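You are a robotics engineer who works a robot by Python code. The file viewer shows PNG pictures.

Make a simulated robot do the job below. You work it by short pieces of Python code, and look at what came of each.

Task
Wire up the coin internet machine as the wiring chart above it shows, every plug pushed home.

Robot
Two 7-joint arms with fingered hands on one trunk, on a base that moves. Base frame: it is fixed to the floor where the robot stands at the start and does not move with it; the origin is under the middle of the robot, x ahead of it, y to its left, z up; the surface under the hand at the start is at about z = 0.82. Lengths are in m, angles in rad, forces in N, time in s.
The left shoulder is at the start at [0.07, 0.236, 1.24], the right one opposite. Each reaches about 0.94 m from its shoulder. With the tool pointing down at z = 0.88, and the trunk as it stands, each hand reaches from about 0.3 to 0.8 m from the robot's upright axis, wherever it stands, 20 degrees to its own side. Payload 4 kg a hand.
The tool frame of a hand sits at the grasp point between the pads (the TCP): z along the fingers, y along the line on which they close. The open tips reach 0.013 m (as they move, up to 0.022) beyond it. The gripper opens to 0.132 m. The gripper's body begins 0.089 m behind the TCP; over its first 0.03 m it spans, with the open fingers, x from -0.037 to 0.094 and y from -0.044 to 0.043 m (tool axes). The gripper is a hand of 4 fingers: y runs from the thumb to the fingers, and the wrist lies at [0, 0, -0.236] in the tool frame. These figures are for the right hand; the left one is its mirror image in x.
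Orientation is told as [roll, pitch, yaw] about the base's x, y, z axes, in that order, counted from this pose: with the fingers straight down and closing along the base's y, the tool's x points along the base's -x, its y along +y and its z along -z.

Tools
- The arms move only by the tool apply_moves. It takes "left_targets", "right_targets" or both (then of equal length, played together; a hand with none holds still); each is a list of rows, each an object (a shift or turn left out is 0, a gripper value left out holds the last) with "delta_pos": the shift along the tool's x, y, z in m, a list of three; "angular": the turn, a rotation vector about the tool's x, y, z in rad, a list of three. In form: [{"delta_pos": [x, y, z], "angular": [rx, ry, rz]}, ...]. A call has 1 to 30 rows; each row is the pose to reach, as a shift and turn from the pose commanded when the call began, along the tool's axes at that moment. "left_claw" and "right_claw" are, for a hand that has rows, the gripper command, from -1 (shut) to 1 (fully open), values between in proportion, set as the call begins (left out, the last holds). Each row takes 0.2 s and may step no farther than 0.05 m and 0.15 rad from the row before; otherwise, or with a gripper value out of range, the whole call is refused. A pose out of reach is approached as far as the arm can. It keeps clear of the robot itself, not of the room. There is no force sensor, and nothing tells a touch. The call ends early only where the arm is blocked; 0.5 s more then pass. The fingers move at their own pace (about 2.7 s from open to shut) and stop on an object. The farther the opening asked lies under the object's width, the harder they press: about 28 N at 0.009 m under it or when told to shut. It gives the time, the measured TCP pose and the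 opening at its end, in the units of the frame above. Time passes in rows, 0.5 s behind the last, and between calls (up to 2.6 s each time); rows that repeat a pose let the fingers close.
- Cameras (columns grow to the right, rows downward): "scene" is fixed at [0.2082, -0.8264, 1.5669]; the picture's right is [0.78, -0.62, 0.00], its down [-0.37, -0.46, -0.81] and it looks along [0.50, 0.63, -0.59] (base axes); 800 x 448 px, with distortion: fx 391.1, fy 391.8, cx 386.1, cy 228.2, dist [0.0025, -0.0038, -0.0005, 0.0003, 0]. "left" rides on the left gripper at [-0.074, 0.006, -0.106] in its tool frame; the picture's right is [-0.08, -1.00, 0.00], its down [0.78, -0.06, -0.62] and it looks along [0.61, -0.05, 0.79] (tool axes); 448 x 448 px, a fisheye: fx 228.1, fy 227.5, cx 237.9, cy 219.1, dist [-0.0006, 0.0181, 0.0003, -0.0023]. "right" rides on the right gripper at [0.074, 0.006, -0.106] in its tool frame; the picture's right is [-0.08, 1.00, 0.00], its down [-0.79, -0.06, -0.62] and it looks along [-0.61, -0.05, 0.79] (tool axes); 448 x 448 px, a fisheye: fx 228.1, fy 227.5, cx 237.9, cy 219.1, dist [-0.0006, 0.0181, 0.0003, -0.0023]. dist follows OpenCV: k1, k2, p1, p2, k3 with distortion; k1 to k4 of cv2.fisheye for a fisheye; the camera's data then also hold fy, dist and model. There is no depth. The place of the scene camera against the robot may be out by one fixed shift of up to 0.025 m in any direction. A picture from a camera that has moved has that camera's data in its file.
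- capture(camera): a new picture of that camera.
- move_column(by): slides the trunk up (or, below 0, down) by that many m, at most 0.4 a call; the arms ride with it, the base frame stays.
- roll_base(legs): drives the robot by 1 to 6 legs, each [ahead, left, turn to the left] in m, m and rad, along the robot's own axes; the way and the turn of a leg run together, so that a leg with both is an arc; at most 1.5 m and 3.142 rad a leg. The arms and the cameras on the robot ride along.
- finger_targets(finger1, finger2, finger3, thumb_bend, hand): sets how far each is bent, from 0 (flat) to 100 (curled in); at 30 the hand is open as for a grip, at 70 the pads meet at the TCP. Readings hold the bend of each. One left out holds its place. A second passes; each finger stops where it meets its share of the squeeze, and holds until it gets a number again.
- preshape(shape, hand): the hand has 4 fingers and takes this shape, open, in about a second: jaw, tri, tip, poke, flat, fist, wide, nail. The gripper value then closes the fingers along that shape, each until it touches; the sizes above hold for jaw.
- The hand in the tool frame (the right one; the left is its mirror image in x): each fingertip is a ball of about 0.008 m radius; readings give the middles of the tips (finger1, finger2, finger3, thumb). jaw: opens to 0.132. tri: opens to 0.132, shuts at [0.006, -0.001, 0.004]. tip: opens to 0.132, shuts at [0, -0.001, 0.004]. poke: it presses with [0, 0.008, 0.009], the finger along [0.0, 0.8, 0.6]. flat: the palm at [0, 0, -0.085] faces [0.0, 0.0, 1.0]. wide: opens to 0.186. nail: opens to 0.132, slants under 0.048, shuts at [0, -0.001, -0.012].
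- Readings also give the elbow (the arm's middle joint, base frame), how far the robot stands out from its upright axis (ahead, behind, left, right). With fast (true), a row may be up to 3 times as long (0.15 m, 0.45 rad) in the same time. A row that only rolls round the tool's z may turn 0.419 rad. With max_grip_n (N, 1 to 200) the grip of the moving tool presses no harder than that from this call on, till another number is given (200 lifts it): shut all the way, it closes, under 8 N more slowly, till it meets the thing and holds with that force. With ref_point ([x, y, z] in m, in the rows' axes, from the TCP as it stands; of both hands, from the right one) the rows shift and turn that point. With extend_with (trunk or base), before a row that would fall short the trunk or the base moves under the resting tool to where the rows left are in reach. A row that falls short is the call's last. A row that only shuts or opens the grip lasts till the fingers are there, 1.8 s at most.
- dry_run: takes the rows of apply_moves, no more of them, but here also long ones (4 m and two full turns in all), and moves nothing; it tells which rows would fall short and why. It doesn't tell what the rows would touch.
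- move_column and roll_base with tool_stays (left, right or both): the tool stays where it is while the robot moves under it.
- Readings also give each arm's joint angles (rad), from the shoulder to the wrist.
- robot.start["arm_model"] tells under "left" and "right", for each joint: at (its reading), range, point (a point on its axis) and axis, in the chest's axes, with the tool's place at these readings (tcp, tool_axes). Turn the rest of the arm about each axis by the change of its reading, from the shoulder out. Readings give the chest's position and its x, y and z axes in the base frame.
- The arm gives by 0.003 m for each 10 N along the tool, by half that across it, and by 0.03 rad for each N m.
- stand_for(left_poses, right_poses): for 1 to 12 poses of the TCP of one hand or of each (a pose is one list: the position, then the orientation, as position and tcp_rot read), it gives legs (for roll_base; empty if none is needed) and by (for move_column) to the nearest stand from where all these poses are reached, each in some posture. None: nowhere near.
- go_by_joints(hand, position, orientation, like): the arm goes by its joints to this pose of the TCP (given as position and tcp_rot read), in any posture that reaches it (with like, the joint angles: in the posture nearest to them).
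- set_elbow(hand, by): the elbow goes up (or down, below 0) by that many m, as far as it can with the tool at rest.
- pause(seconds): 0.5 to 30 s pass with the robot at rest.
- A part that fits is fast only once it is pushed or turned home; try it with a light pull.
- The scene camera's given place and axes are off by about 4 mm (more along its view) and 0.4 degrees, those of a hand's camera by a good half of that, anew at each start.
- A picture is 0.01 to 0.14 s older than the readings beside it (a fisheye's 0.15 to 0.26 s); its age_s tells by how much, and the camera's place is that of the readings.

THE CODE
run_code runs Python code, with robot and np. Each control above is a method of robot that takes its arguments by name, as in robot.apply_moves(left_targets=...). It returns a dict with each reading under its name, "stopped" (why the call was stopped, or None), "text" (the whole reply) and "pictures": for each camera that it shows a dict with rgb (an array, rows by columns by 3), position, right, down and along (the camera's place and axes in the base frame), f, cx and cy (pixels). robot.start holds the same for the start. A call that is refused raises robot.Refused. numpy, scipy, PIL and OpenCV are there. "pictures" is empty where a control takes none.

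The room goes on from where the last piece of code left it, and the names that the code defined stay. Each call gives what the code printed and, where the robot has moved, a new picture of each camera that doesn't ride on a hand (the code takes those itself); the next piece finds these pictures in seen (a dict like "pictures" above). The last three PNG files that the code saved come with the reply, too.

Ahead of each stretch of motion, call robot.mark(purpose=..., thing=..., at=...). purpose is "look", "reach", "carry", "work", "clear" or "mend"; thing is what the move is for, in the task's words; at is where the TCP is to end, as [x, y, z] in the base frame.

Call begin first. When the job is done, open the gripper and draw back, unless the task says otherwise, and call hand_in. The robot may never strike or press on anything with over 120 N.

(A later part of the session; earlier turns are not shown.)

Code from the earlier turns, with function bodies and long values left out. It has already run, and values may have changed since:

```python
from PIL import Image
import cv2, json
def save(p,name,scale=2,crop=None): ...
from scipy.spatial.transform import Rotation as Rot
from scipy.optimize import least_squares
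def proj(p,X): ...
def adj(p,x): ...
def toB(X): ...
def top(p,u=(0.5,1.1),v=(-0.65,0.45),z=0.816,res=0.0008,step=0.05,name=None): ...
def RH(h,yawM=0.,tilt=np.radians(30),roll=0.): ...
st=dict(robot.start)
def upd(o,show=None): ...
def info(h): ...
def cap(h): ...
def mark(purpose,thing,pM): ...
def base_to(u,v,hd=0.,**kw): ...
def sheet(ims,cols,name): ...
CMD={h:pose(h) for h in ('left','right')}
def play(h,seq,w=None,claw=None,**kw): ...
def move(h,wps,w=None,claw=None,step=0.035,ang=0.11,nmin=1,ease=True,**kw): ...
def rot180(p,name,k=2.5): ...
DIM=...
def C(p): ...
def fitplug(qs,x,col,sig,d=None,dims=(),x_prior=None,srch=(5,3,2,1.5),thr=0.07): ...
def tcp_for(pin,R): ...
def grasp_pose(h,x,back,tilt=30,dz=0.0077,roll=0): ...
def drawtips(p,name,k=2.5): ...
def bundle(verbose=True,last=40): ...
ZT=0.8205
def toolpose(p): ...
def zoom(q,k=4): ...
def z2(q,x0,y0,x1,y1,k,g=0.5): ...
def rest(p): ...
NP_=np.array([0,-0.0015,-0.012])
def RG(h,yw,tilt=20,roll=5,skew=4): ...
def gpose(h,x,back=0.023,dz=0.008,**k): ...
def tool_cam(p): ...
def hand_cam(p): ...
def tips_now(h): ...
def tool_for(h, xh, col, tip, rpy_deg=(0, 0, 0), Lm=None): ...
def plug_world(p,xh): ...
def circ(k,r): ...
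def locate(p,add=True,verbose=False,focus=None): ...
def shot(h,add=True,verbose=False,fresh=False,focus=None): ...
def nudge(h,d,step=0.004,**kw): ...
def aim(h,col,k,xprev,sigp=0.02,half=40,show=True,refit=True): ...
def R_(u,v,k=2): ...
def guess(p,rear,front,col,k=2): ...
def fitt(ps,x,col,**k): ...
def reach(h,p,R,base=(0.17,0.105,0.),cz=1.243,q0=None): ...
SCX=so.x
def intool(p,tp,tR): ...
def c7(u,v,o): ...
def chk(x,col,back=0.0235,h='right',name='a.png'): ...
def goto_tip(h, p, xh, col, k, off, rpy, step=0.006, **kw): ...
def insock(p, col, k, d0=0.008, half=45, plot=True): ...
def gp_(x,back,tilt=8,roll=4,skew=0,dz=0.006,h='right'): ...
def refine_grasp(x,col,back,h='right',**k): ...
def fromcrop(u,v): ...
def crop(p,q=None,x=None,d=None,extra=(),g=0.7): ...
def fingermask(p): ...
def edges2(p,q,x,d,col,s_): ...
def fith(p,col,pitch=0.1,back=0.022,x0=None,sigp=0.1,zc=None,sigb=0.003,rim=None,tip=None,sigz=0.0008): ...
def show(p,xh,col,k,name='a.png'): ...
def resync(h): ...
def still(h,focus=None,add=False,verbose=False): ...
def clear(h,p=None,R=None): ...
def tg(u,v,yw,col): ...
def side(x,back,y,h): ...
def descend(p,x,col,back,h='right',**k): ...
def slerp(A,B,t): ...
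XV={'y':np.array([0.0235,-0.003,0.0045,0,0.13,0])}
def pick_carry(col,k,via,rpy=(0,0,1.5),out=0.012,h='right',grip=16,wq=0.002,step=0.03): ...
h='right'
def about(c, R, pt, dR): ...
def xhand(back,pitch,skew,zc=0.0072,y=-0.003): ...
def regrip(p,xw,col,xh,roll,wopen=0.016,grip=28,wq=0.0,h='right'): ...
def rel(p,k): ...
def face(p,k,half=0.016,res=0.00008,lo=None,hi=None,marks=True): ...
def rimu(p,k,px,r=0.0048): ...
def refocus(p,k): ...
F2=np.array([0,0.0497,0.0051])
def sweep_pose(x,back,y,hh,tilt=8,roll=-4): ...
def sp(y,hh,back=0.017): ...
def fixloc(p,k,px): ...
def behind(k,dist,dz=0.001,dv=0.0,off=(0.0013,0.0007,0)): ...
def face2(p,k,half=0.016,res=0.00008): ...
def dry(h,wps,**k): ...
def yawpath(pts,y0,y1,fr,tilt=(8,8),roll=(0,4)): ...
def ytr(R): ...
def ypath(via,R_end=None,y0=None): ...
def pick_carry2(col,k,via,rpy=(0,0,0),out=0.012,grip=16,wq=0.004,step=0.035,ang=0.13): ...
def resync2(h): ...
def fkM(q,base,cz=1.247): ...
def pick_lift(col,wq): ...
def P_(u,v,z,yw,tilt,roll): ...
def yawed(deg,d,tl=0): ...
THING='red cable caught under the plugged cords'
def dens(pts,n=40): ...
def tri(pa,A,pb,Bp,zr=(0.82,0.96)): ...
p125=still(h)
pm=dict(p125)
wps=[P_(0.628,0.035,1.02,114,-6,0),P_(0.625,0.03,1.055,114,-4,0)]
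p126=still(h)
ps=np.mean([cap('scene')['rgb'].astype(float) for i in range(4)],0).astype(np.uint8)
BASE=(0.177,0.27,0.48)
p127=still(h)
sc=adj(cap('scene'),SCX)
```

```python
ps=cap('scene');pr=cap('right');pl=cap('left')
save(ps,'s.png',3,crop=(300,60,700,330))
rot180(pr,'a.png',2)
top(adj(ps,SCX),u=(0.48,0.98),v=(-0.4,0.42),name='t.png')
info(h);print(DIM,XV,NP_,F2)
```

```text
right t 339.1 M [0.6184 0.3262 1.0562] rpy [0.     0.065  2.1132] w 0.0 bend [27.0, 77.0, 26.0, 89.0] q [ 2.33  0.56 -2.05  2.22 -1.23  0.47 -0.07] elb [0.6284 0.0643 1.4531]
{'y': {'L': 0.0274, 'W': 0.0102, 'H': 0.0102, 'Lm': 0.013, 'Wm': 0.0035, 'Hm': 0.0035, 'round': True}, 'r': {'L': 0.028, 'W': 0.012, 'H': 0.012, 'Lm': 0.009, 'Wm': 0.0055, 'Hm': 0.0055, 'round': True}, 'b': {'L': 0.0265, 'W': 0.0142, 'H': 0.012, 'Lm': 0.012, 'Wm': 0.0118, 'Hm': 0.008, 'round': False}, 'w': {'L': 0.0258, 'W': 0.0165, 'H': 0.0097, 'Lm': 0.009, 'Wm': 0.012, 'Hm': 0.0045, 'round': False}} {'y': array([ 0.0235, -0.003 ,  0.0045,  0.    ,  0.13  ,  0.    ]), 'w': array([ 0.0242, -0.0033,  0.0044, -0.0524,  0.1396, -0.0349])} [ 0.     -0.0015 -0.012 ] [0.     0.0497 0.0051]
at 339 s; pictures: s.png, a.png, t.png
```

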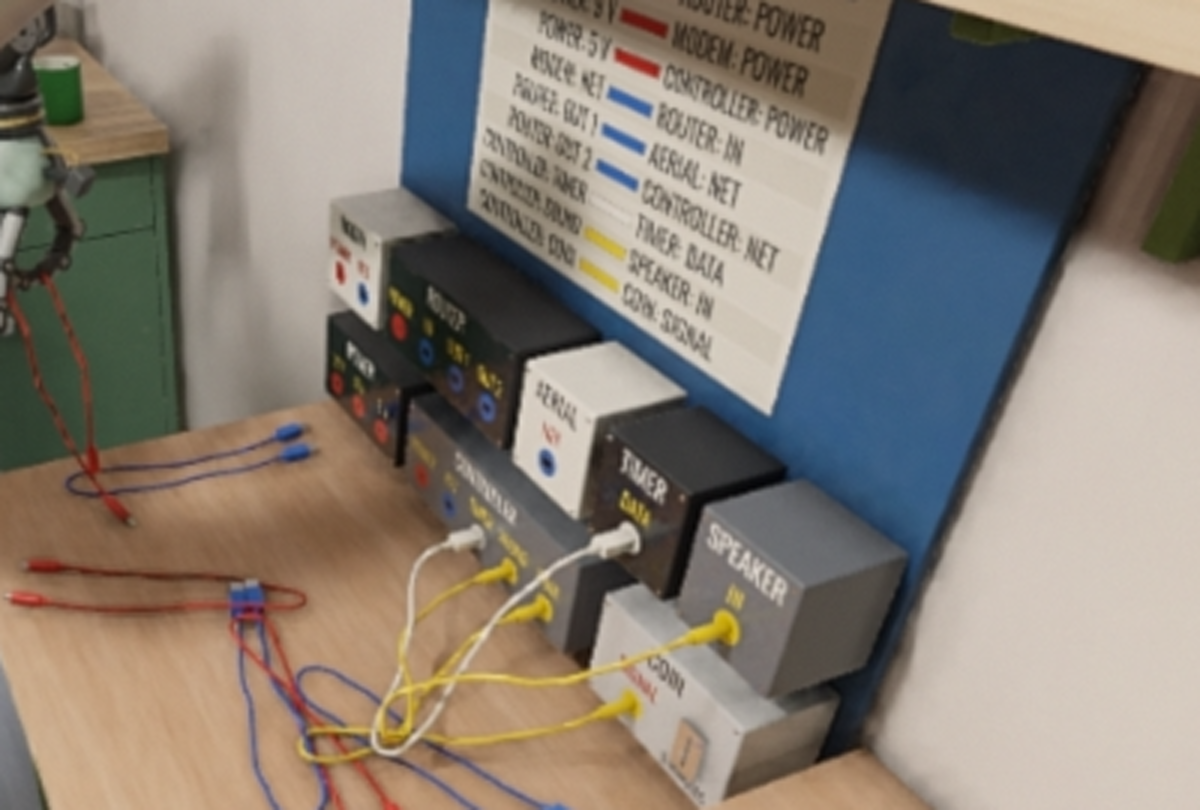

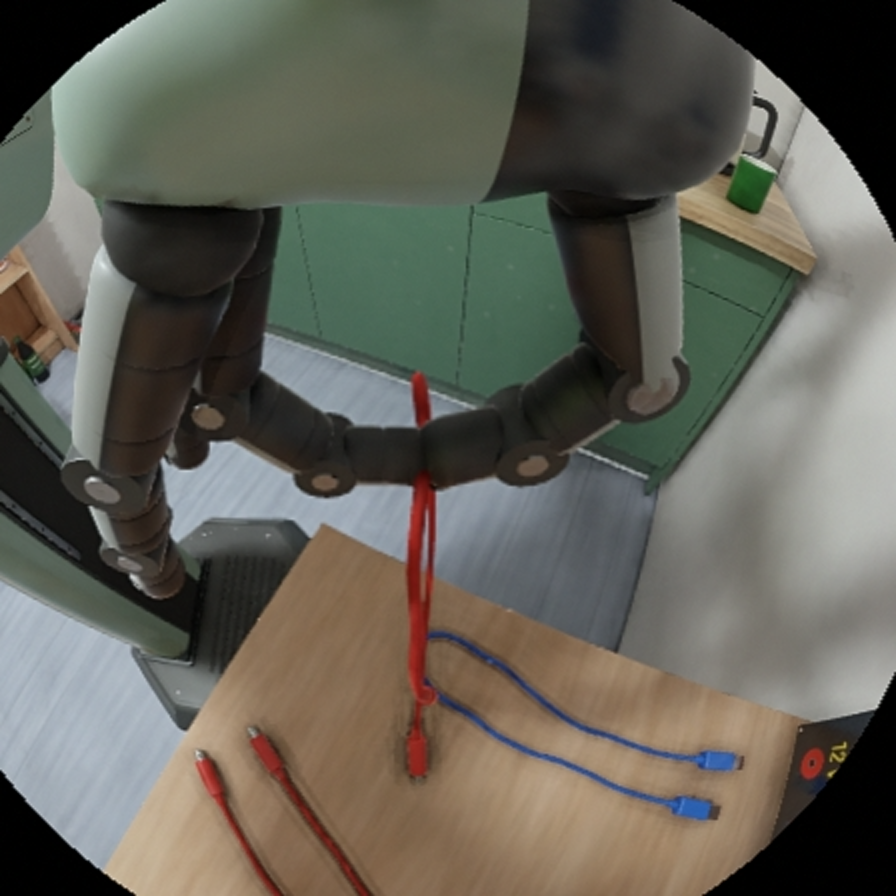

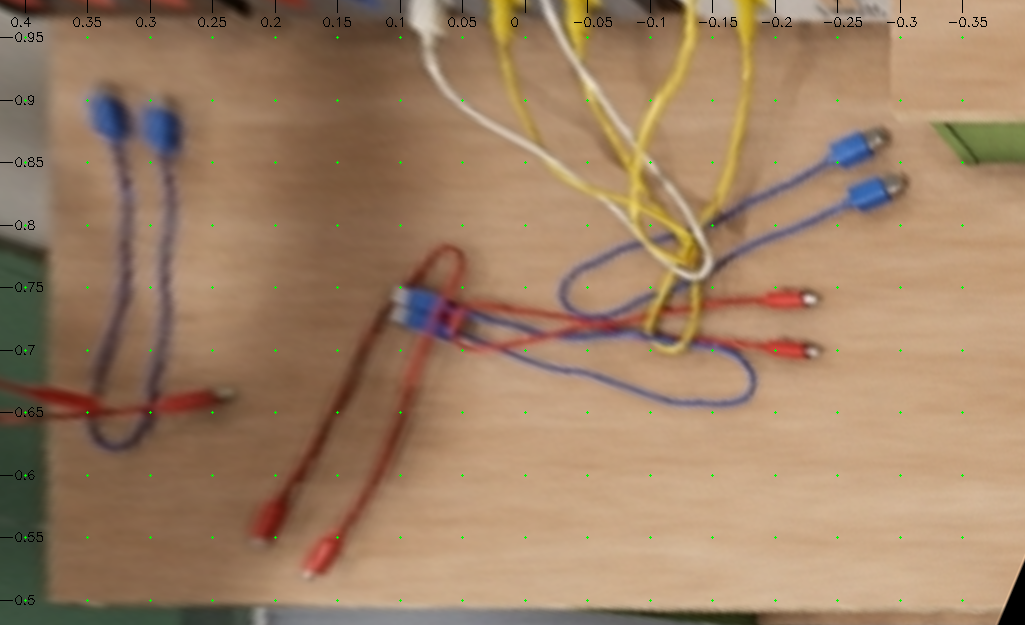

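```python
print(np.array(st['right_fingertips']))
def tri2(cams,uvs):
    f=lambda X:np.concatenate([proj(c,toB(X))-np.array(uv) for c,uv in zip(cams,uvs)])
    so=least_squares(f,[0.7,0.1,0.85]);return so.x.round(4),np.abs(so.fun).max().round(2)
sc=adj(ps,SCX)
pr=shot(h,add=False)
print(tri2([sc,C(pr)],[(300+131/3,60+523/3),R_(417,778,2)]))
print(tri2([sc,C(pr)],[(300+93/3,60+470/3),R_(427,695,2)]))
```

```text
[[ 0.0225  0.0789  0.0041]
 [ 0.0001  0.0029 -0.0124]
 [-0.0231  0.0785  0.0028]
 [ 0.0008 -0.0067 -0.0142]]
(array([0.6646, 0.2308, 0.8197]), np.float64(0.11))
(array([0.6438, 0.2875, 0.8559]), np.float64(0.16))
at 339 s; pictures: none, as the robot has not moved
```

```python
wps=[P_(0.615,0.24,1.115,130,0,0),P_(0.60,0.08,1.09,150,0,0),P_(0.585,-0.03,1.0,165,2,0),P_(0.575,-0.12,0.91,172,4,0),P_(0.57,-0.19,0.845,175,5,0)]
dry(h,wps)
print(st['robot x, y, heading'],BASE)
q=None
for w in wps:
    r=reach(h,w[0],w[1],base=BASE,cz=1.247,q0=q);q=r[0];print(r)
print()
q=None
for w in wps:
    r=reach(h,w[0],w[1],base=(0.177,0.15,0.37),cz=1.247,q0=q);q=r[0];print(r)
```

```text
22 right hand would fall short: row 8, 9, 10, 11, 12, 13, 14, 15, 16, 17, 18, 19, 20, 21, 22 (row 8: joint 1, 4, 5 at its end (1 is at the shoulder); short by 0.006 m and 0.017 rad; another posture of the arm reaches the last pose; with extend_with the robot looks for a place from which the rows are in reach)
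right fingertips at the last pose, as now bent (base frame): [[0.491, -0.418, 0.839], [0.497, -0.34, 0.858], [0.448, -0.402, 0.844], [0.501, -0.331, 0.859]]
[0.2438, 0.2158, 0.202] (0.177, 0.27, 0.48)
(array([ 2.5 ,  0.86, -2.02,  2.33, -1.39,  0.62, -0.41]), np.float64(0.0), np.float64(0.08), array([ 0.6 , -0.05,  1.44]))
(array([ 2.76,  1.41, -2.02,  2.51, -1.47,  0.68, -1.16]), np.float64(0.1762), np.float64(0.0), array([ 0.54, -0.19,  1.32]))
(array([ 0.56,  2.27, -0.76,  2.5 , -1.07,  0.32, -1.84]), np.float64(0.0), np.float64(0.01), array([ 0.39, -0.2 ,  1.43]))
(array([ 0.47,  2.24, -1.19,  2.29, -0.8 ,  0.15, -2.3 ]), np.float64(0.0), np.float64(0.22), array([ 0.41, -0.2 ,  1.42]))
(array([-0.12,  2.21, -1.22,  2.08, -0.23,  0.19, -2.4 ]), np.float64(0.0), np.float64(0.36), array([ 0.51, -0.16,  1.43]))

(array([ 2.36,  0.38, -1.97,  1.98, -1.2 ,  0.64, -0.33]), np.float64(0.0), np.float64(0.26), array([ 0.59, -0.05,  1.48]))
(array([ 2.43,  0.86, -2.  ,  2.37, -1.35,  0.55, -0.79]), np.float64(0.0), np.float64(0.11), array([ 0.57, -0.21,  1.43]))
(array([ 2.31,  1.29, -2.11,  2.51, -1.47,  0.29, -1.32]), np.float64(0.0198), np.float64(0.0), array([ 0.54, -0.31,  1.32]))
(array([ 0.45,  1.69, -0.63,  2.43, -1.4 ,  0.01, -1.84]), np.float64(0.0), np.float64(0.07), array([ 0.46, -0.36,  1.28]))
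(array([-0.03,  1.95, -0.68,  2.28, -0.83, -0.03, -2.15]), np.float64(0.0), np.float64(0.24), array([ 0.47, -0.34,  1.36]))
at 339 s; pictures: scene
```

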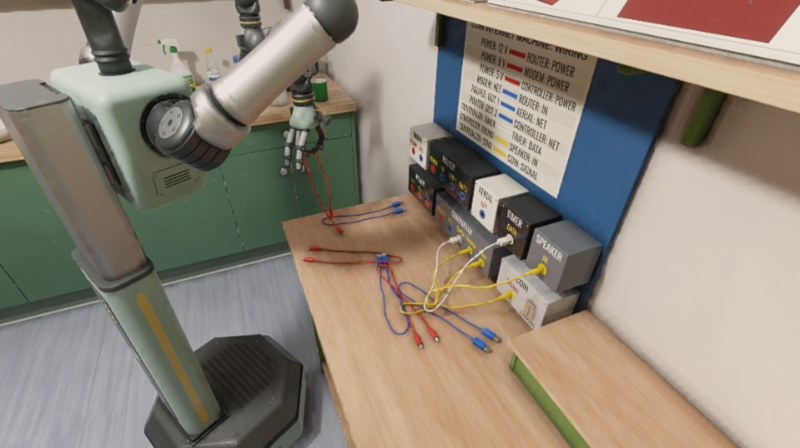

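```python
def track(wps,base,cz=1.247,q0=None,start=None,n=3):
    q=st[h+'_joint angles'] if q0 is None else q0;E=0;Mn=9;qs=[]
    W=([start] if start is not None else [])+list(wps)
    pts=[W[0]]
    for a,b in zip(W[:-1],W[1:]):
        for t in np.linspace(0,1,n+1)[1:]:pts.append((a[0]*(1-t)+b[0]*t,slerp(a[1],b[1],t)))
    for w in pts:
        r=reach(h,w[0],w[1],base=base,cz=cz,q0=q);q=r[0];E=max(E,r[1]);Mn=min(Mn,r[2]);qs.append(q)
    qs=np.array(qs);return E,Mn,qs[:,1].max().round(2),qs[-1]
def ride(b0,b1,w):
    R0_=Rot.from_euler('z',b1[2]-b0[2]).as_matrix()
    return (np.r_[b1[:2],0]+R0_@(w[0]-np.r_[b0[:2],0]),R0_@w[1])
b0=(0.1765,0.274,0.475)
ins5=P_(0.9417-0.026,0.2166,0.862,1.5,8,6)
for b1 in [(0.12,0.10,0.3),(0.12,0.0,0.4),(0.14,0.02,0.5),(0.177,0.0,0.5),(0.177,-0.02,0.6),(0.1,0.05,0.4),(0.177,0.03,0.35),(0.14,0.15,0.1),(0.177,0.1,0.0)]:
    s=ride(b0,b1,P_(0.618,0.326,1.11,121,0,0))
    lay=[P_(0.59,0.06,1.09,140,0,0),P_(0.585,-0.03,1.0,160,2,0),P_(0.575,-0.12,0.91,170,4,0),P_(0.57,-0.19,0.845,172,5,0)]
    r=track(lay,b1,start=s)
    r2=track([P_(0.57,-0.05,0.93,160,8,4),P_(0.56,0.18,0.82,150,8,4)],b1,q0=r[3],start=lay[-1])
    r3=track([P_(0.62,0.27,0.95,90,8,4),P_(0.75,0.27,1.0,30,8,4),ins5],b1,q0=r2[3],start=P_(0.56,0.18,0.82,150,8,4))
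    print(b1,s[0].round(3),'\n  ',r,'\n  ',r2,'\n  ',r3)
```

```text
(0.12, 0.1, 0.3) [0.564 0.074 1.11 ] 
   (0, np.float64(0.05), np.float64(1.43), array([ 1.35,  1.43, -1.65,  2.09, -1.37, -0.09, -2.06])) 
   (0, np.float64(0.06), np.float64(1.43), array([ 1.58,  0.33, -1.97,  1.71, -1.15,  0.11, -0.94])) 
   (np.float64(0.1936), np.float64(0.0), np.float64(0.33), array([ 1.5 , -0.13, -2.57,  0.2 , -0.2 ,  1.11,  1.78]))
(0.12, 0.0, 0.4) [0.564 0.019 1.11 ] 
   (0, np.float64(0.11), np.float64(1.32), array([ 1.46,  1.32, -1.78,  2.2 , -1.35, -0.12, -1.74])) 
   (0, np.float64(0.12), np.float64(1.32), array([ 1.57,  0.18, -1.95,  1.52, -1.15,  0.17, -0.87])) 
   (np.float64(0.2214), np.float64(0.0), np.float64(0.18), array([ 1.58, -0.08, -2.57,  0.37, -0.06,  1.05,  2.03]))
(0.14, 0.02, 0.5) [0.58  0.083 1.11 ] 
   (0, np.float64(0.01), np.float64(1.58), array([ 0.77,  1.58, -1.13,  2.32, -1.31, -0.16, -1.79])) 
   (0, np.float64(0.04), np.float64(1.58), array([ 1.56,  0.38, -1.94,  1.74, -1.15,  0.08, -0.76])) 
   (np.float64(0.0159), np.float64(0.0), np.float64(0.38), array([ 1.53, -0.03, -2.57,  0.33, -0.79,  0.82,  1.32]))
(0.177, 0.0, 0.5) [0.617 0.063 1.11 ] 
   (np.float64(0.0115), np.float64(0.0), np.float64(1.54), array([ 0.9 ,  1.54, -1.29,  2.44, -1.33, -0.22, -1.65])) 
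   (0, np.float64(0.04), np.float64(1.54), array([ 1.56,  0.3 , -1.94,  1.77, -1.14,  0.06, -0.65])) 
   (0, np.float64(0.25), np.float64(0.3), array([ 1.53,  0.01, -2.16,  0.42, -1.09,  0.45,  1.07]))
(0.177, -0.02, 0.6) [0.609 0.087 1.11 ] 
   (np.float64(0.0342), np.float64(0.0), np.float64(1.67), array([ 0.29,  1.67, -0.79,  2.49, -1.19, -0.23, -1.6 ])) 
   (np.float64(0.1781), np.float64(0.0), np.float64(2.57), array([-1.15,  2.57,  0.88,  1.93, -0.8 ,  0.14, -0.46])) 
   (np.float64(0.2326), np.float64(0.0), np.float64(2.57), array([-1.15,  2.57,  0.67,  1.09, -0.72,  0.42,  1.57]))
(0.1, 0.05, 0.4) [0.544 0.069 1.11 ] 
   (0, np.float64(0.05), np.float64(1.44), array([ 1.32,  1.44, -1.62,  2.12, -1.37, -0.1 , -1.94])) 
   (0, np.float64(0.07), np.float64(1.44), array([ 1.57,  0.33, -1.96,  1.61, -1.16,  0.14, -0.93])) 
   (np.float64(0.2057), np.float64(0.0), np.float64(0.33), array([ 1.57, -0.01, -2.57,  0.36, -0.08,  1.05,  1.93]))
(0.177, 0.03, 0.35) [0.622 0.027 1.11 ] 
   (0, np.float64(0.06), np.float64(1.4), array([ 1.34,  1.4 , -1.69,  2.35, -1.36, -0.18, -1.73])) 
   (0, np.float64(0.1), np.float64(1.4), array([ 1.57,  0.18, -1.95,  1.73, -1.14,  0.09, -0.73])) 
   (np.float64(0.0169), np.float64(0.0), np.float64(0.18), array([ 1.53, -0.2 , -2.57,  0.35, -0.79,  0.81,  1.35]))
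(0.14, 0.15, 0.1) [0.57  0.037 1.11 ] 
   (0, np.float64(0.11), np.float64(1.24), array([ 1.58,  1.24, -1.89,  1.99, -1.34, -0.05, -2.17])) 
   (0, np.float64(0.12), np.float64(1.24), array([ 1.59,  0.2 , -1.98,  1.71, -1.15,  0.13, -1.01])) 
   (np.float64(0.1963), np.float64(0.0), np.float64(0.2), array([ 1.54, -0.22, -2.57,  0.32, -0.1 ,  1.08,  1.81]))
(0.177, 0.1, 0.0) [ 0.593 -0.056  1.11 ] 
   (0, np.float64(0.18), np.float64(1.02), array([ 1.63,  1.02, -1.97,  2.09, -1.29, -0.06, -1.96])) 
   (0, np.float64(0.18), np.float64(1.02), array([ 1.58, -0.06, -1.96,  1.6 , -1.15,  0.15, -0.95])) 
   (np.float64(0.212), np.float64(0.0), np.float64(-0.06), array([ 1.62, -0.34, -2.57,  0.44,  0.02,  1.  ,  2.01]))
at 339 s; pictures: none, as the robot has not moved
```

```python
b1=(0.177,0.15,0.08)
w1=P_(0.62,0.33,1.12,135,0,0)
s=ride(b0,b1,w1);print(s[0],ytr(s[1]))
lay=[P_(0.585,-0.03,1.02,150,2,0),P_(0.575,-0.12,0.915,166,4,0),P_(0.57,-0.20,0.845,172,5,0)]
print(track(lay,b1,start=s))
dry(h,[w1],step=0.02)
```

```text
[0.6079 0.031  1.12  ] [112.3682   0.       0.    ]
(0, np.float64(0.09), np.float64(1.31), array([ 1.52,  1.31, -1.83,  2.09, -1.36, -0.09, -2.16]))
4 every row is in reach
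right fingertips at the last pose, as now bent (base frame): [[0.629, 0.092, 1.116], [0.683, 0.149, 1.133], [0.607, 0.132, 1.117], [0.692, 0.153, 1.134]]
at 339 s; pictures: scene
```

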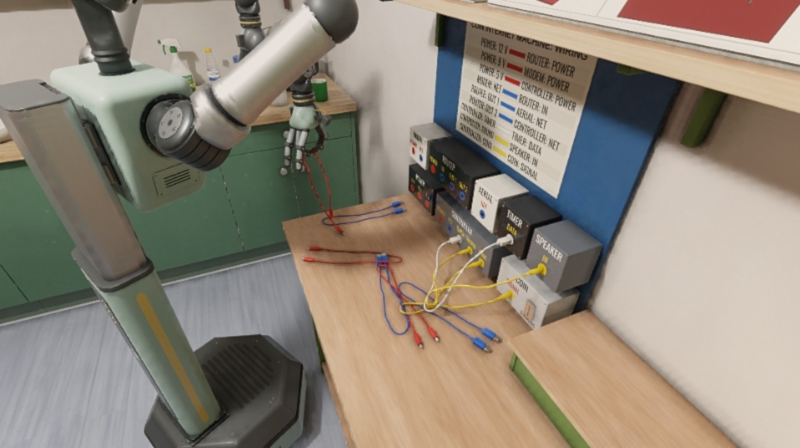

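```python
THING='red cable'
b1=(0.172,0.15,0.08)
mark('carry',THING,[0.57,-0.20,0.845])
move(h,[P_(0.615,0.335,1.12,150,0,0)],step=0.025,ang=0.13);info(h)
base_to(*b1);BASE=b1;resync2(h);info(h)
pr=still(h);rot180(pr,'a.png',2);ps=cap('scene');save(ps,'s.png',3,crop=(280,100,600,400))
```

```text
right t 341.2 M [0.614  0.3354 1.1184] rpy [ 0.002  -0.003   2.6132] w 0.0 bend [27.0, 77.0, 26.0, 89.0] q [ 2.46  0.59 -2.02  2.16 -1.23  0.64 -0.62] elb [0.6034 0.0399 1.4759]
base M [0.1702 0.1456 0.    ] 0.0811849872731944
right t 343.3 M [0.5984 0.0344 1.1205] rpy [ 0.001  -0.004   2.2162] w 0.0 bend [27.0, 77.0, 26.0, 89.0] q [ 2.46  0.59 -2.02  2.16 -1.23  0.64 -0.62] elb [ 0.4757 -0.2297  1.475 ]
at 345 s; pictures: scene, a.png, s.png
```

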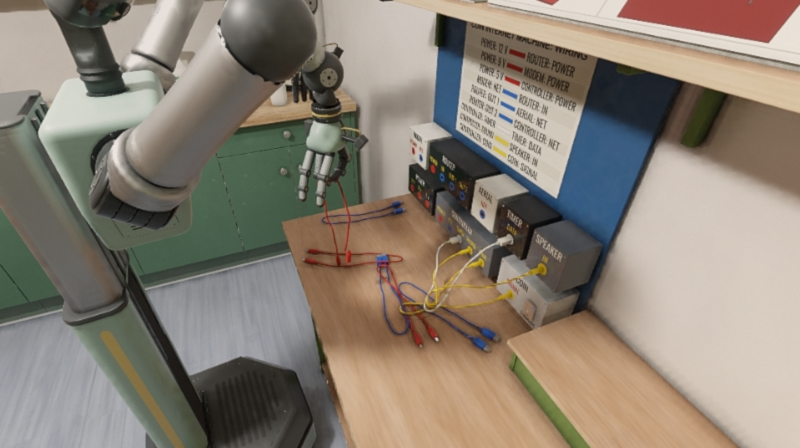

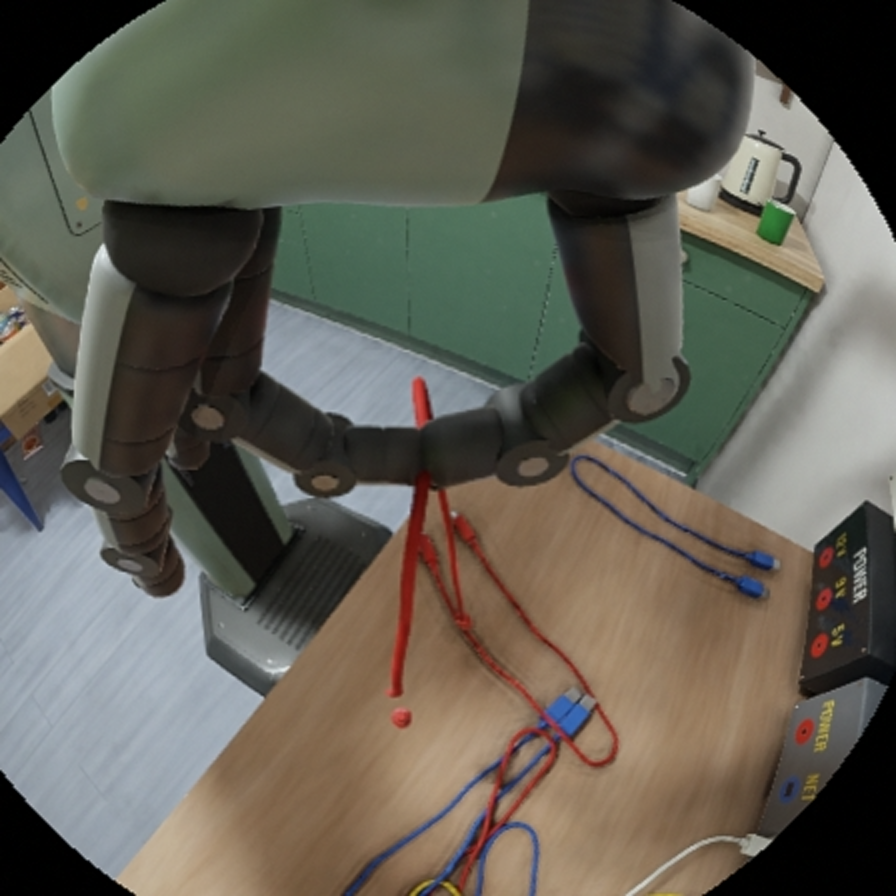

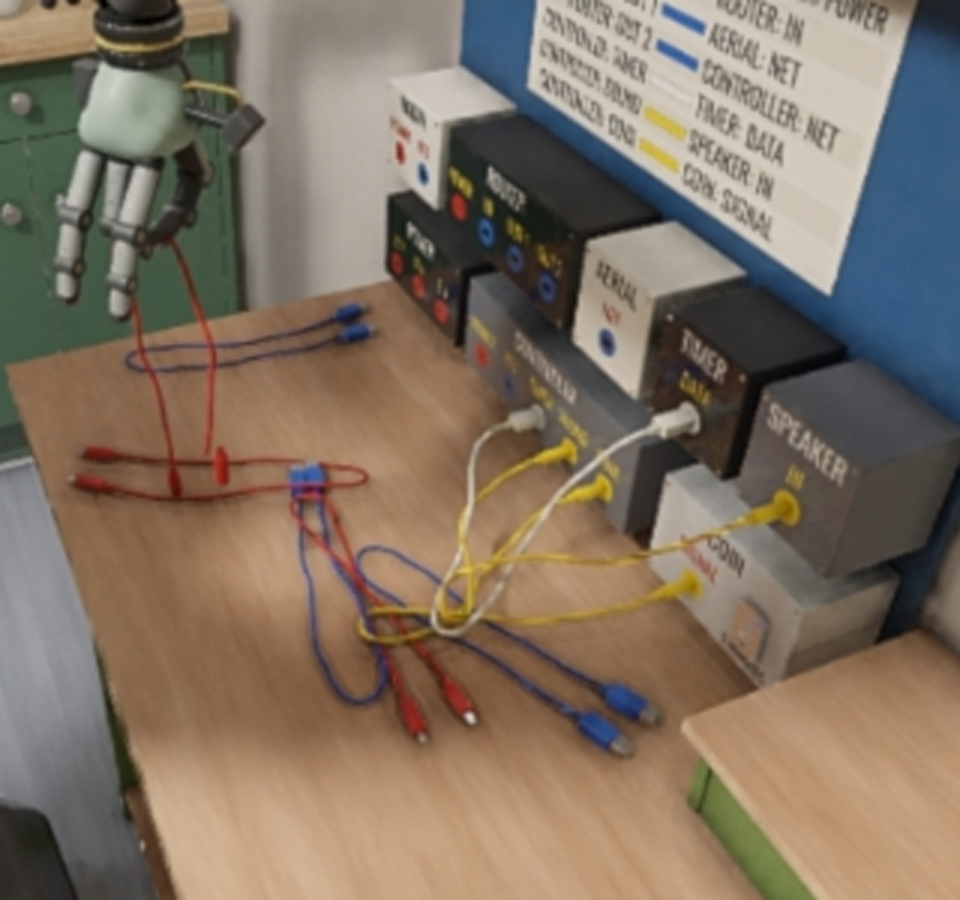

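```python
upd(robot.pause(seconds=1.0))
pr=shot(h,add=False,fresh=True);ps=cap('scene')
a=z2(pr,160,260,280,400,5,0.9);b=cv2.resize(ps['rgb'][170:290,300:403],(600,700),interpolation=cv2.INTER_CUBIC)
sheet([a,b],2,'a.png')
```

```text
at 349 s; pictures: scene, a.png
```

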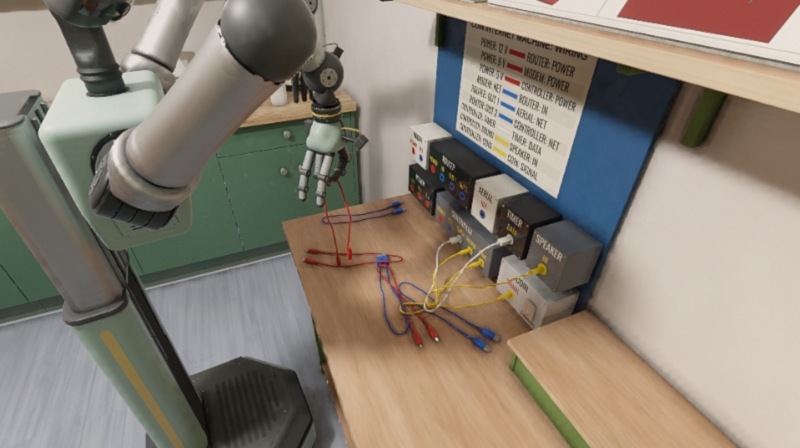

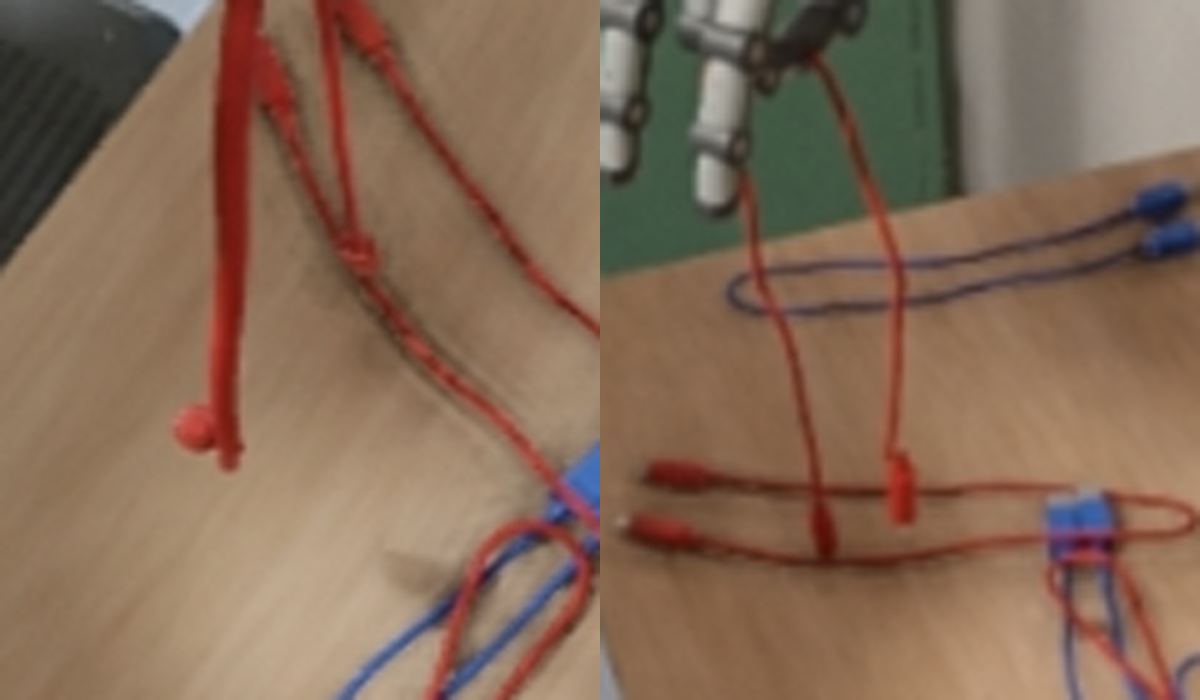

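```python
sc=adj(ps,SCX)
print(tri2([sc,C(pr)],[(300+(825-600)/5.825,170+555/5.83),R_((160+357/5)*2,(260+255/5)*2,2)]))
print(tri2([sc,C(pr)],[(300+(902-600)/5.825,170+490/5.83),R_((160+197/5)*2,(260+428/5)*2,2)]))
lay=[P_(0.578,0.0,1.085,145,0,0),P_(0.572,-0.055,1.01,160,2,0),P_(0.57,-0.135,0.915,170,4,0),P_(0.57,-0.215,0.842,174,5,0)]
dry(h,lay,step=0.022)
```

```text
(array([0.606 , 0.0989, 0.821 ]), np.float64(0.51))
(array([0.6087, 0.0012, 0.9378]), np.float64(4.66))
22 every row is in reach
right fingertips at the last pose, as now bent (base frame): [[0.483, -0.442, 0.836], [0.49, -0.364, 0.855], [0.44, -0.425, 0.841], [0.494, -0.355, 0.856]]
at 352 s; pictures: scene
```

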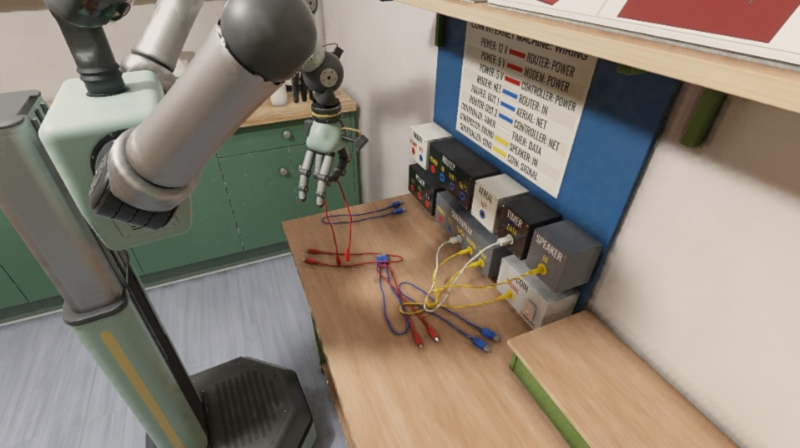

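```python
lay=[P_(0.585,-0.03,1.10,140,0,0),P_(0.578,-0.11,1.01,155,2,0),P_(0.575,-0.19,0.915,163,4,0),P_(0.575,-0.275,0.842,166,5,0)]
print(track(lay,BASE,start=CMD[h]))
dry(h,lay,step=0.025)
```

```text
(0, np.float64(0.01), np.float64(1.43), array([ 1.39,  1.43, -1.68,  1.92, -1.37, -0.06, -2.33]))
21 every row is in reach
right fingertips at the last pose, as now bent (base frame): [[0.46, -0.499, 0.836], [0.479, -0.423, 0.855], [0.42, -0.477, 0.841], [0.484, -0.415, 0.856]]
at 355 s; pictures: scene
```

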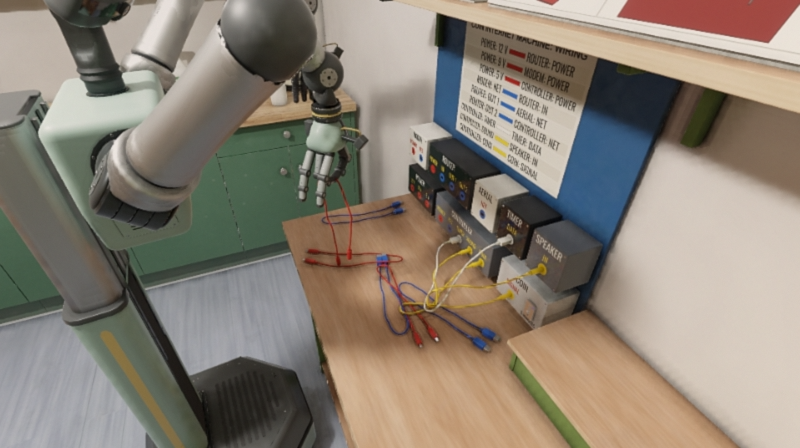

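```python
lay=[P_(0.585,-0.03,1.10,140,0,2),P_(0.578,-0.11,1.01,153,2,3),P_(0.575,-0.19,0.915,160,4,3),P_(0.575,-0.275,0.838,163,5,3)]
mark('carry',THING,lay[-1][0])
move(h,lay,step=0.025);info(h)
pr=still(h);rot180(pr,'a.png',2);ps=cap('scene');top(adj(ps,SCX),u=(0.48,0.98),v=(-0.4,0.42),name='t.png')
```

```text
right t 360.0 M [ 0.5737 -0.2762  0.8364] rpy [ 0.047  -0.086   2.8362] w 0.0 bend [27.0, 77.0, 26.0, 89.0] q [ 1.89  1.37 -2.27  1.96 -1.28 -0.05 -2.2 ] elb [ 0.3801 -0.409   1.2593]
at 360 s; pictures: scene, a.png, t.png
```

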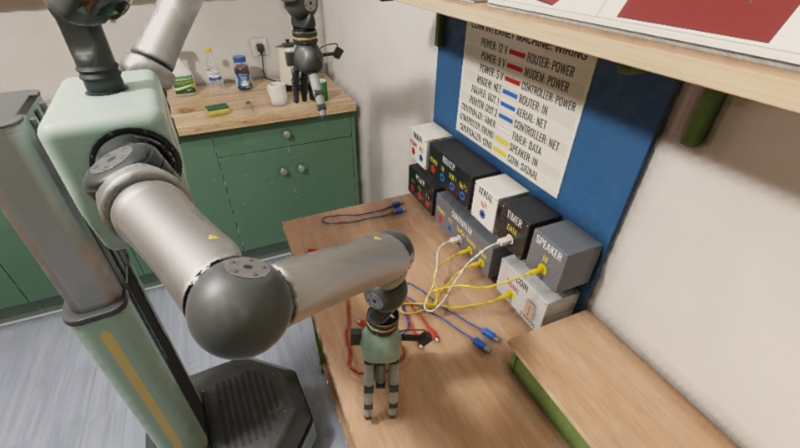

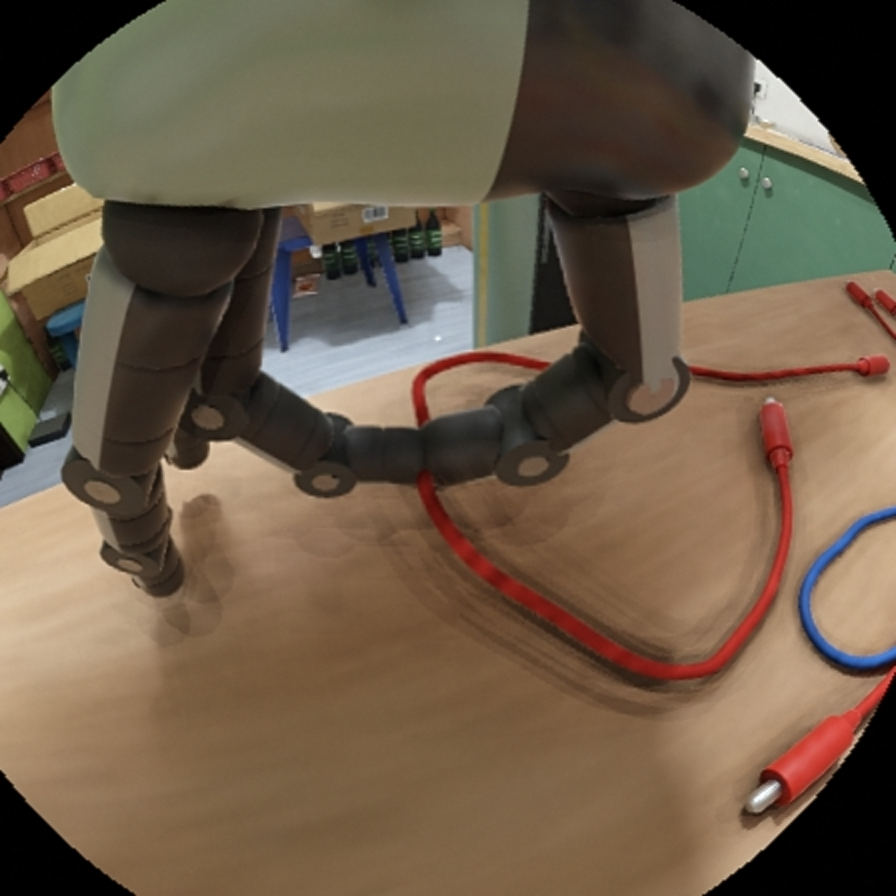

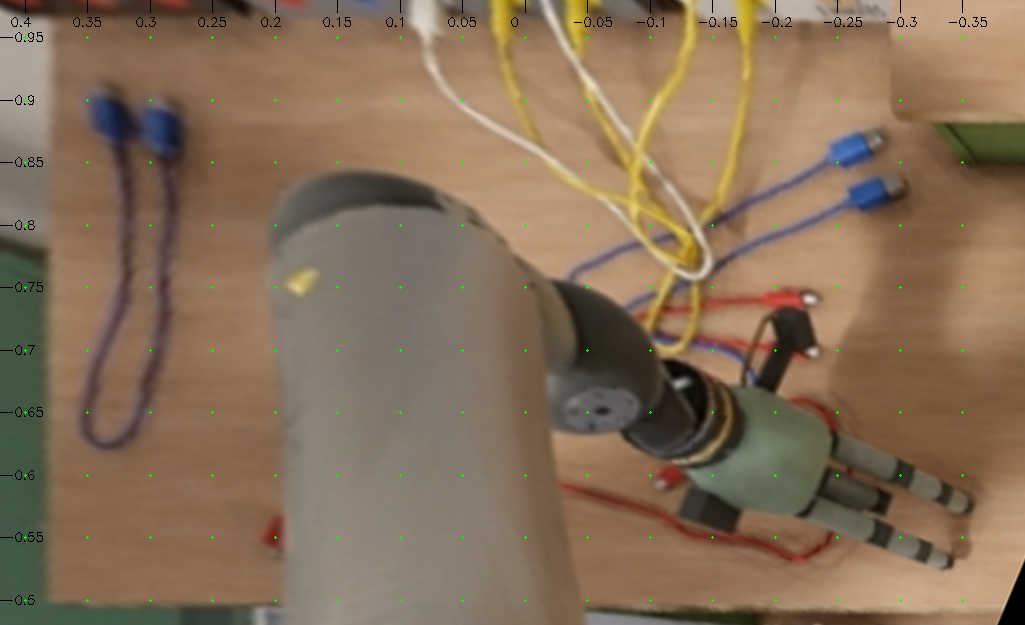

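```python
b1=(0.177,0.15,0.37)
w1=P_(0.59,-0.06,0.95,140,6,3)
s=ride(BASE,b1,w1);print(s[0],ytr(s[1]))
mark('clear',THING,w1[0])
play(h,[CMD[h]],w=0.03)
move(h,[P_(0.575,-0.265,0.875,160,5,3),P_(0.58,-0.17,0.935,150,6,3),w1],step=0.035);info(h)
base_to(*b1);BASE=b1;resync2(h);info(h)
pr=still(h);rot180(pr,'a.png',2);ps=cap('scene');top(adj(ps,SCX),u=(0.48,0.98),v=(-0.4,0.42),name='t.png');top(C(pr),u=(0.48,0.85),v=(-0.15,0.38),z=0.825,res=0.0005,name='b.png')
```

```text
[0.6376 0.0683 0.95  ] [156.6158   6.       3.    ]
right t 364.0 M [ 0.5879 -0.0612  0.9483] rpy [ 0.055  -0.107   2.4382] w 0.0312 bend [1.0, 66.0, 0.0, 50.0] q [ 2.    0.91 -2.06  2.21 -1.31  0.24 -1.1 ] elb [ 0.5014 -0.3197  1.3316]
base M [0.1775 0.1515 0.    ] 0.3781849872731944
right t 365.6 M [0.6403 0.0729 0.9495] rpy [ 0.053  -0.107   2.7342] w 0.0312 bend [1.0, 66.0, 0.0, 50.0] q [ 2.01  0.91 -2.06  2.21 -1.31  0.25 -1.11] elb [ 0.6276 -0.1987  1.3314]
at 366 s; pictures: scene, a.png, t.png, b.png
```

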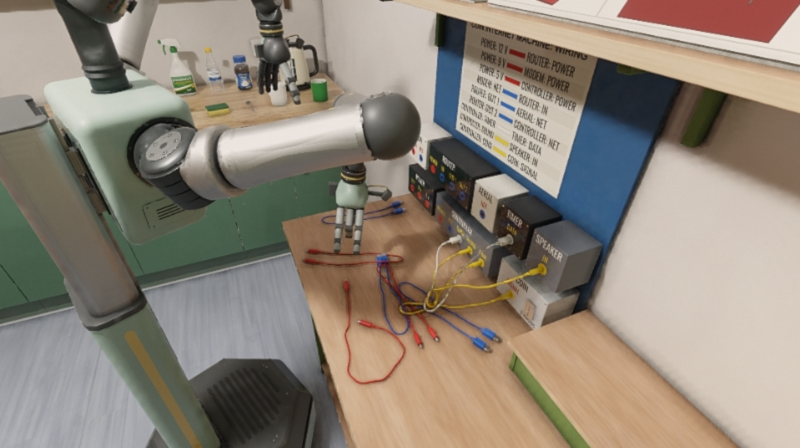

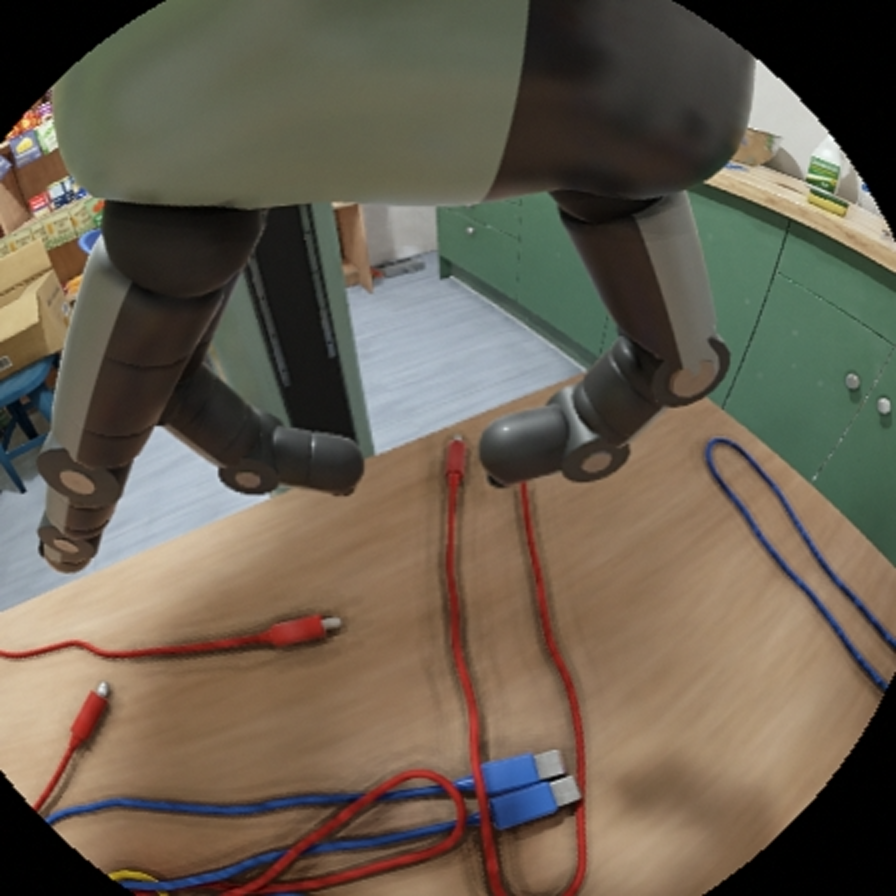

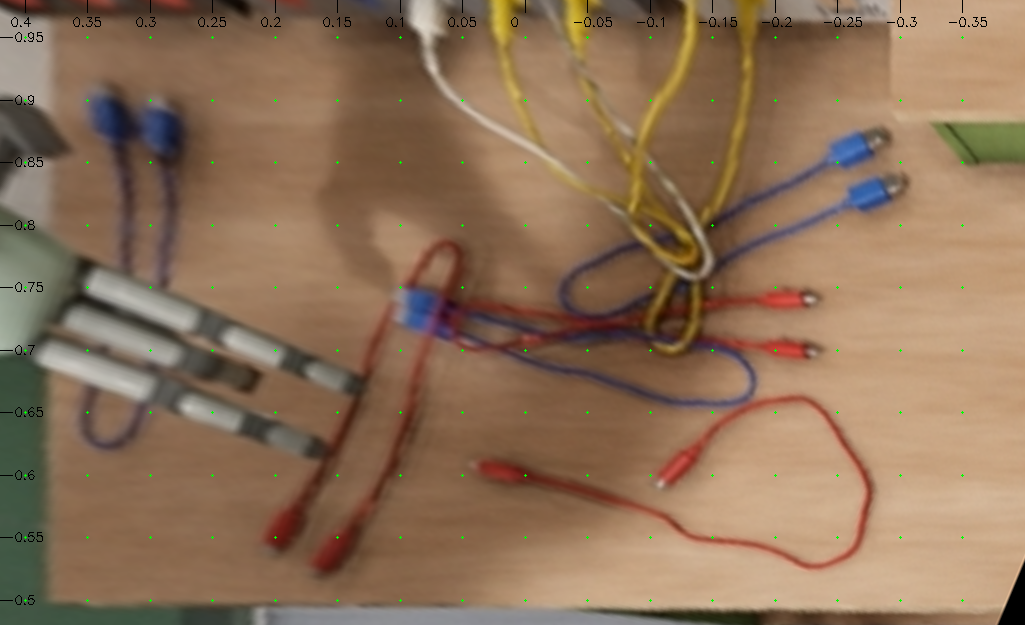

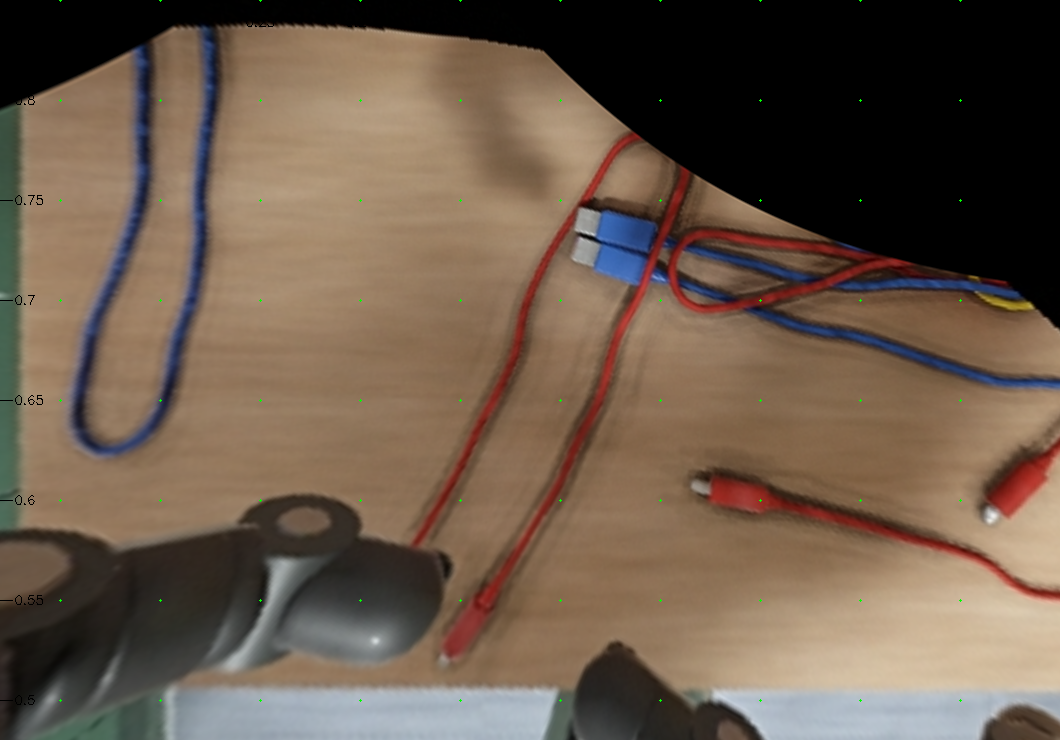

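```python
print(np.array(st[h+'_fingertips']))
TH=np.array([0,-0.052,0.004])
def thumb_at(u,v,hh,yw=80,tilt=8,roll=10):
    R=RH('right',*np.radians([yw,tilt,roll]));return np.array([u,v,ZT+hh])-R@TH,R
THING='blue cable'
w=thumb_at(0.757,0.02,0.035)
dry(h,[w])
mark('reach',THING,w[0])
move(h,[P_(0.68,0.045,0.90,105,8,7),w],w=0.085,step=0.03);info(h)
p=still(h);print(np.array(st[h+'_fingertips']));tp,tR=toolpose(p);print('tool-cmd',((tp-CMD[h][0])*1000).round(1),[(tp+tR@t).round(4) for t in np.array(st[h+'_fingertips'])])
rot180(p,'a.png',2);top(C(p),u=(0.62,0.86),v=(-0.08,0.22),z=0.826,res=0.0003,step=0.02,name='b.png')
```

```text
[[ 0.0221  0.1021 -0.0102]
 [-0.0003  0.0228 -0.0116]
 [-0.0233  0.103  -0.0133]
 [ 0.0004 -0.0247 -0.0132]]
15 every row is in reach
right fingertips at the last pose, as now bent (base frame): [[0.588, -0.142, 0.894], [0.669, -0.156, 0.883], [0.608, -0.102, 0.902], [0.712, -0.177, 0.877]]
right t 370.1 M [0.7095 0.0301 0.8692] rpy [ 0.179  -0.136   1.3732] w 0.0834 bend [1.0, 45.0, 0.0, 45.0] q [ 1.78  1.1  -2.06  1.92 -1.15  0.18 -0.21] elb [ 0.6076 -0.2495  1.2719]
[[ 0.0221  0.1021 -0.0102]
 [-0.0004  0.0499  0.0055]
 [-0.0233  0.103  -0.0133]
 [-0.0006 -0.0521  0.0049]]
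tool-cmd [2.7 0.9 0.5] [array([0.6081, 0.0234, 0.894 ]), array([0.6607, 0.0389, 0.8725]), array([0.6165, 0.0671, 0.9033]), array([0.7597, 0.0217, 0.855 ])]
at 371 s; pictures: scene, a.png, b.png
```

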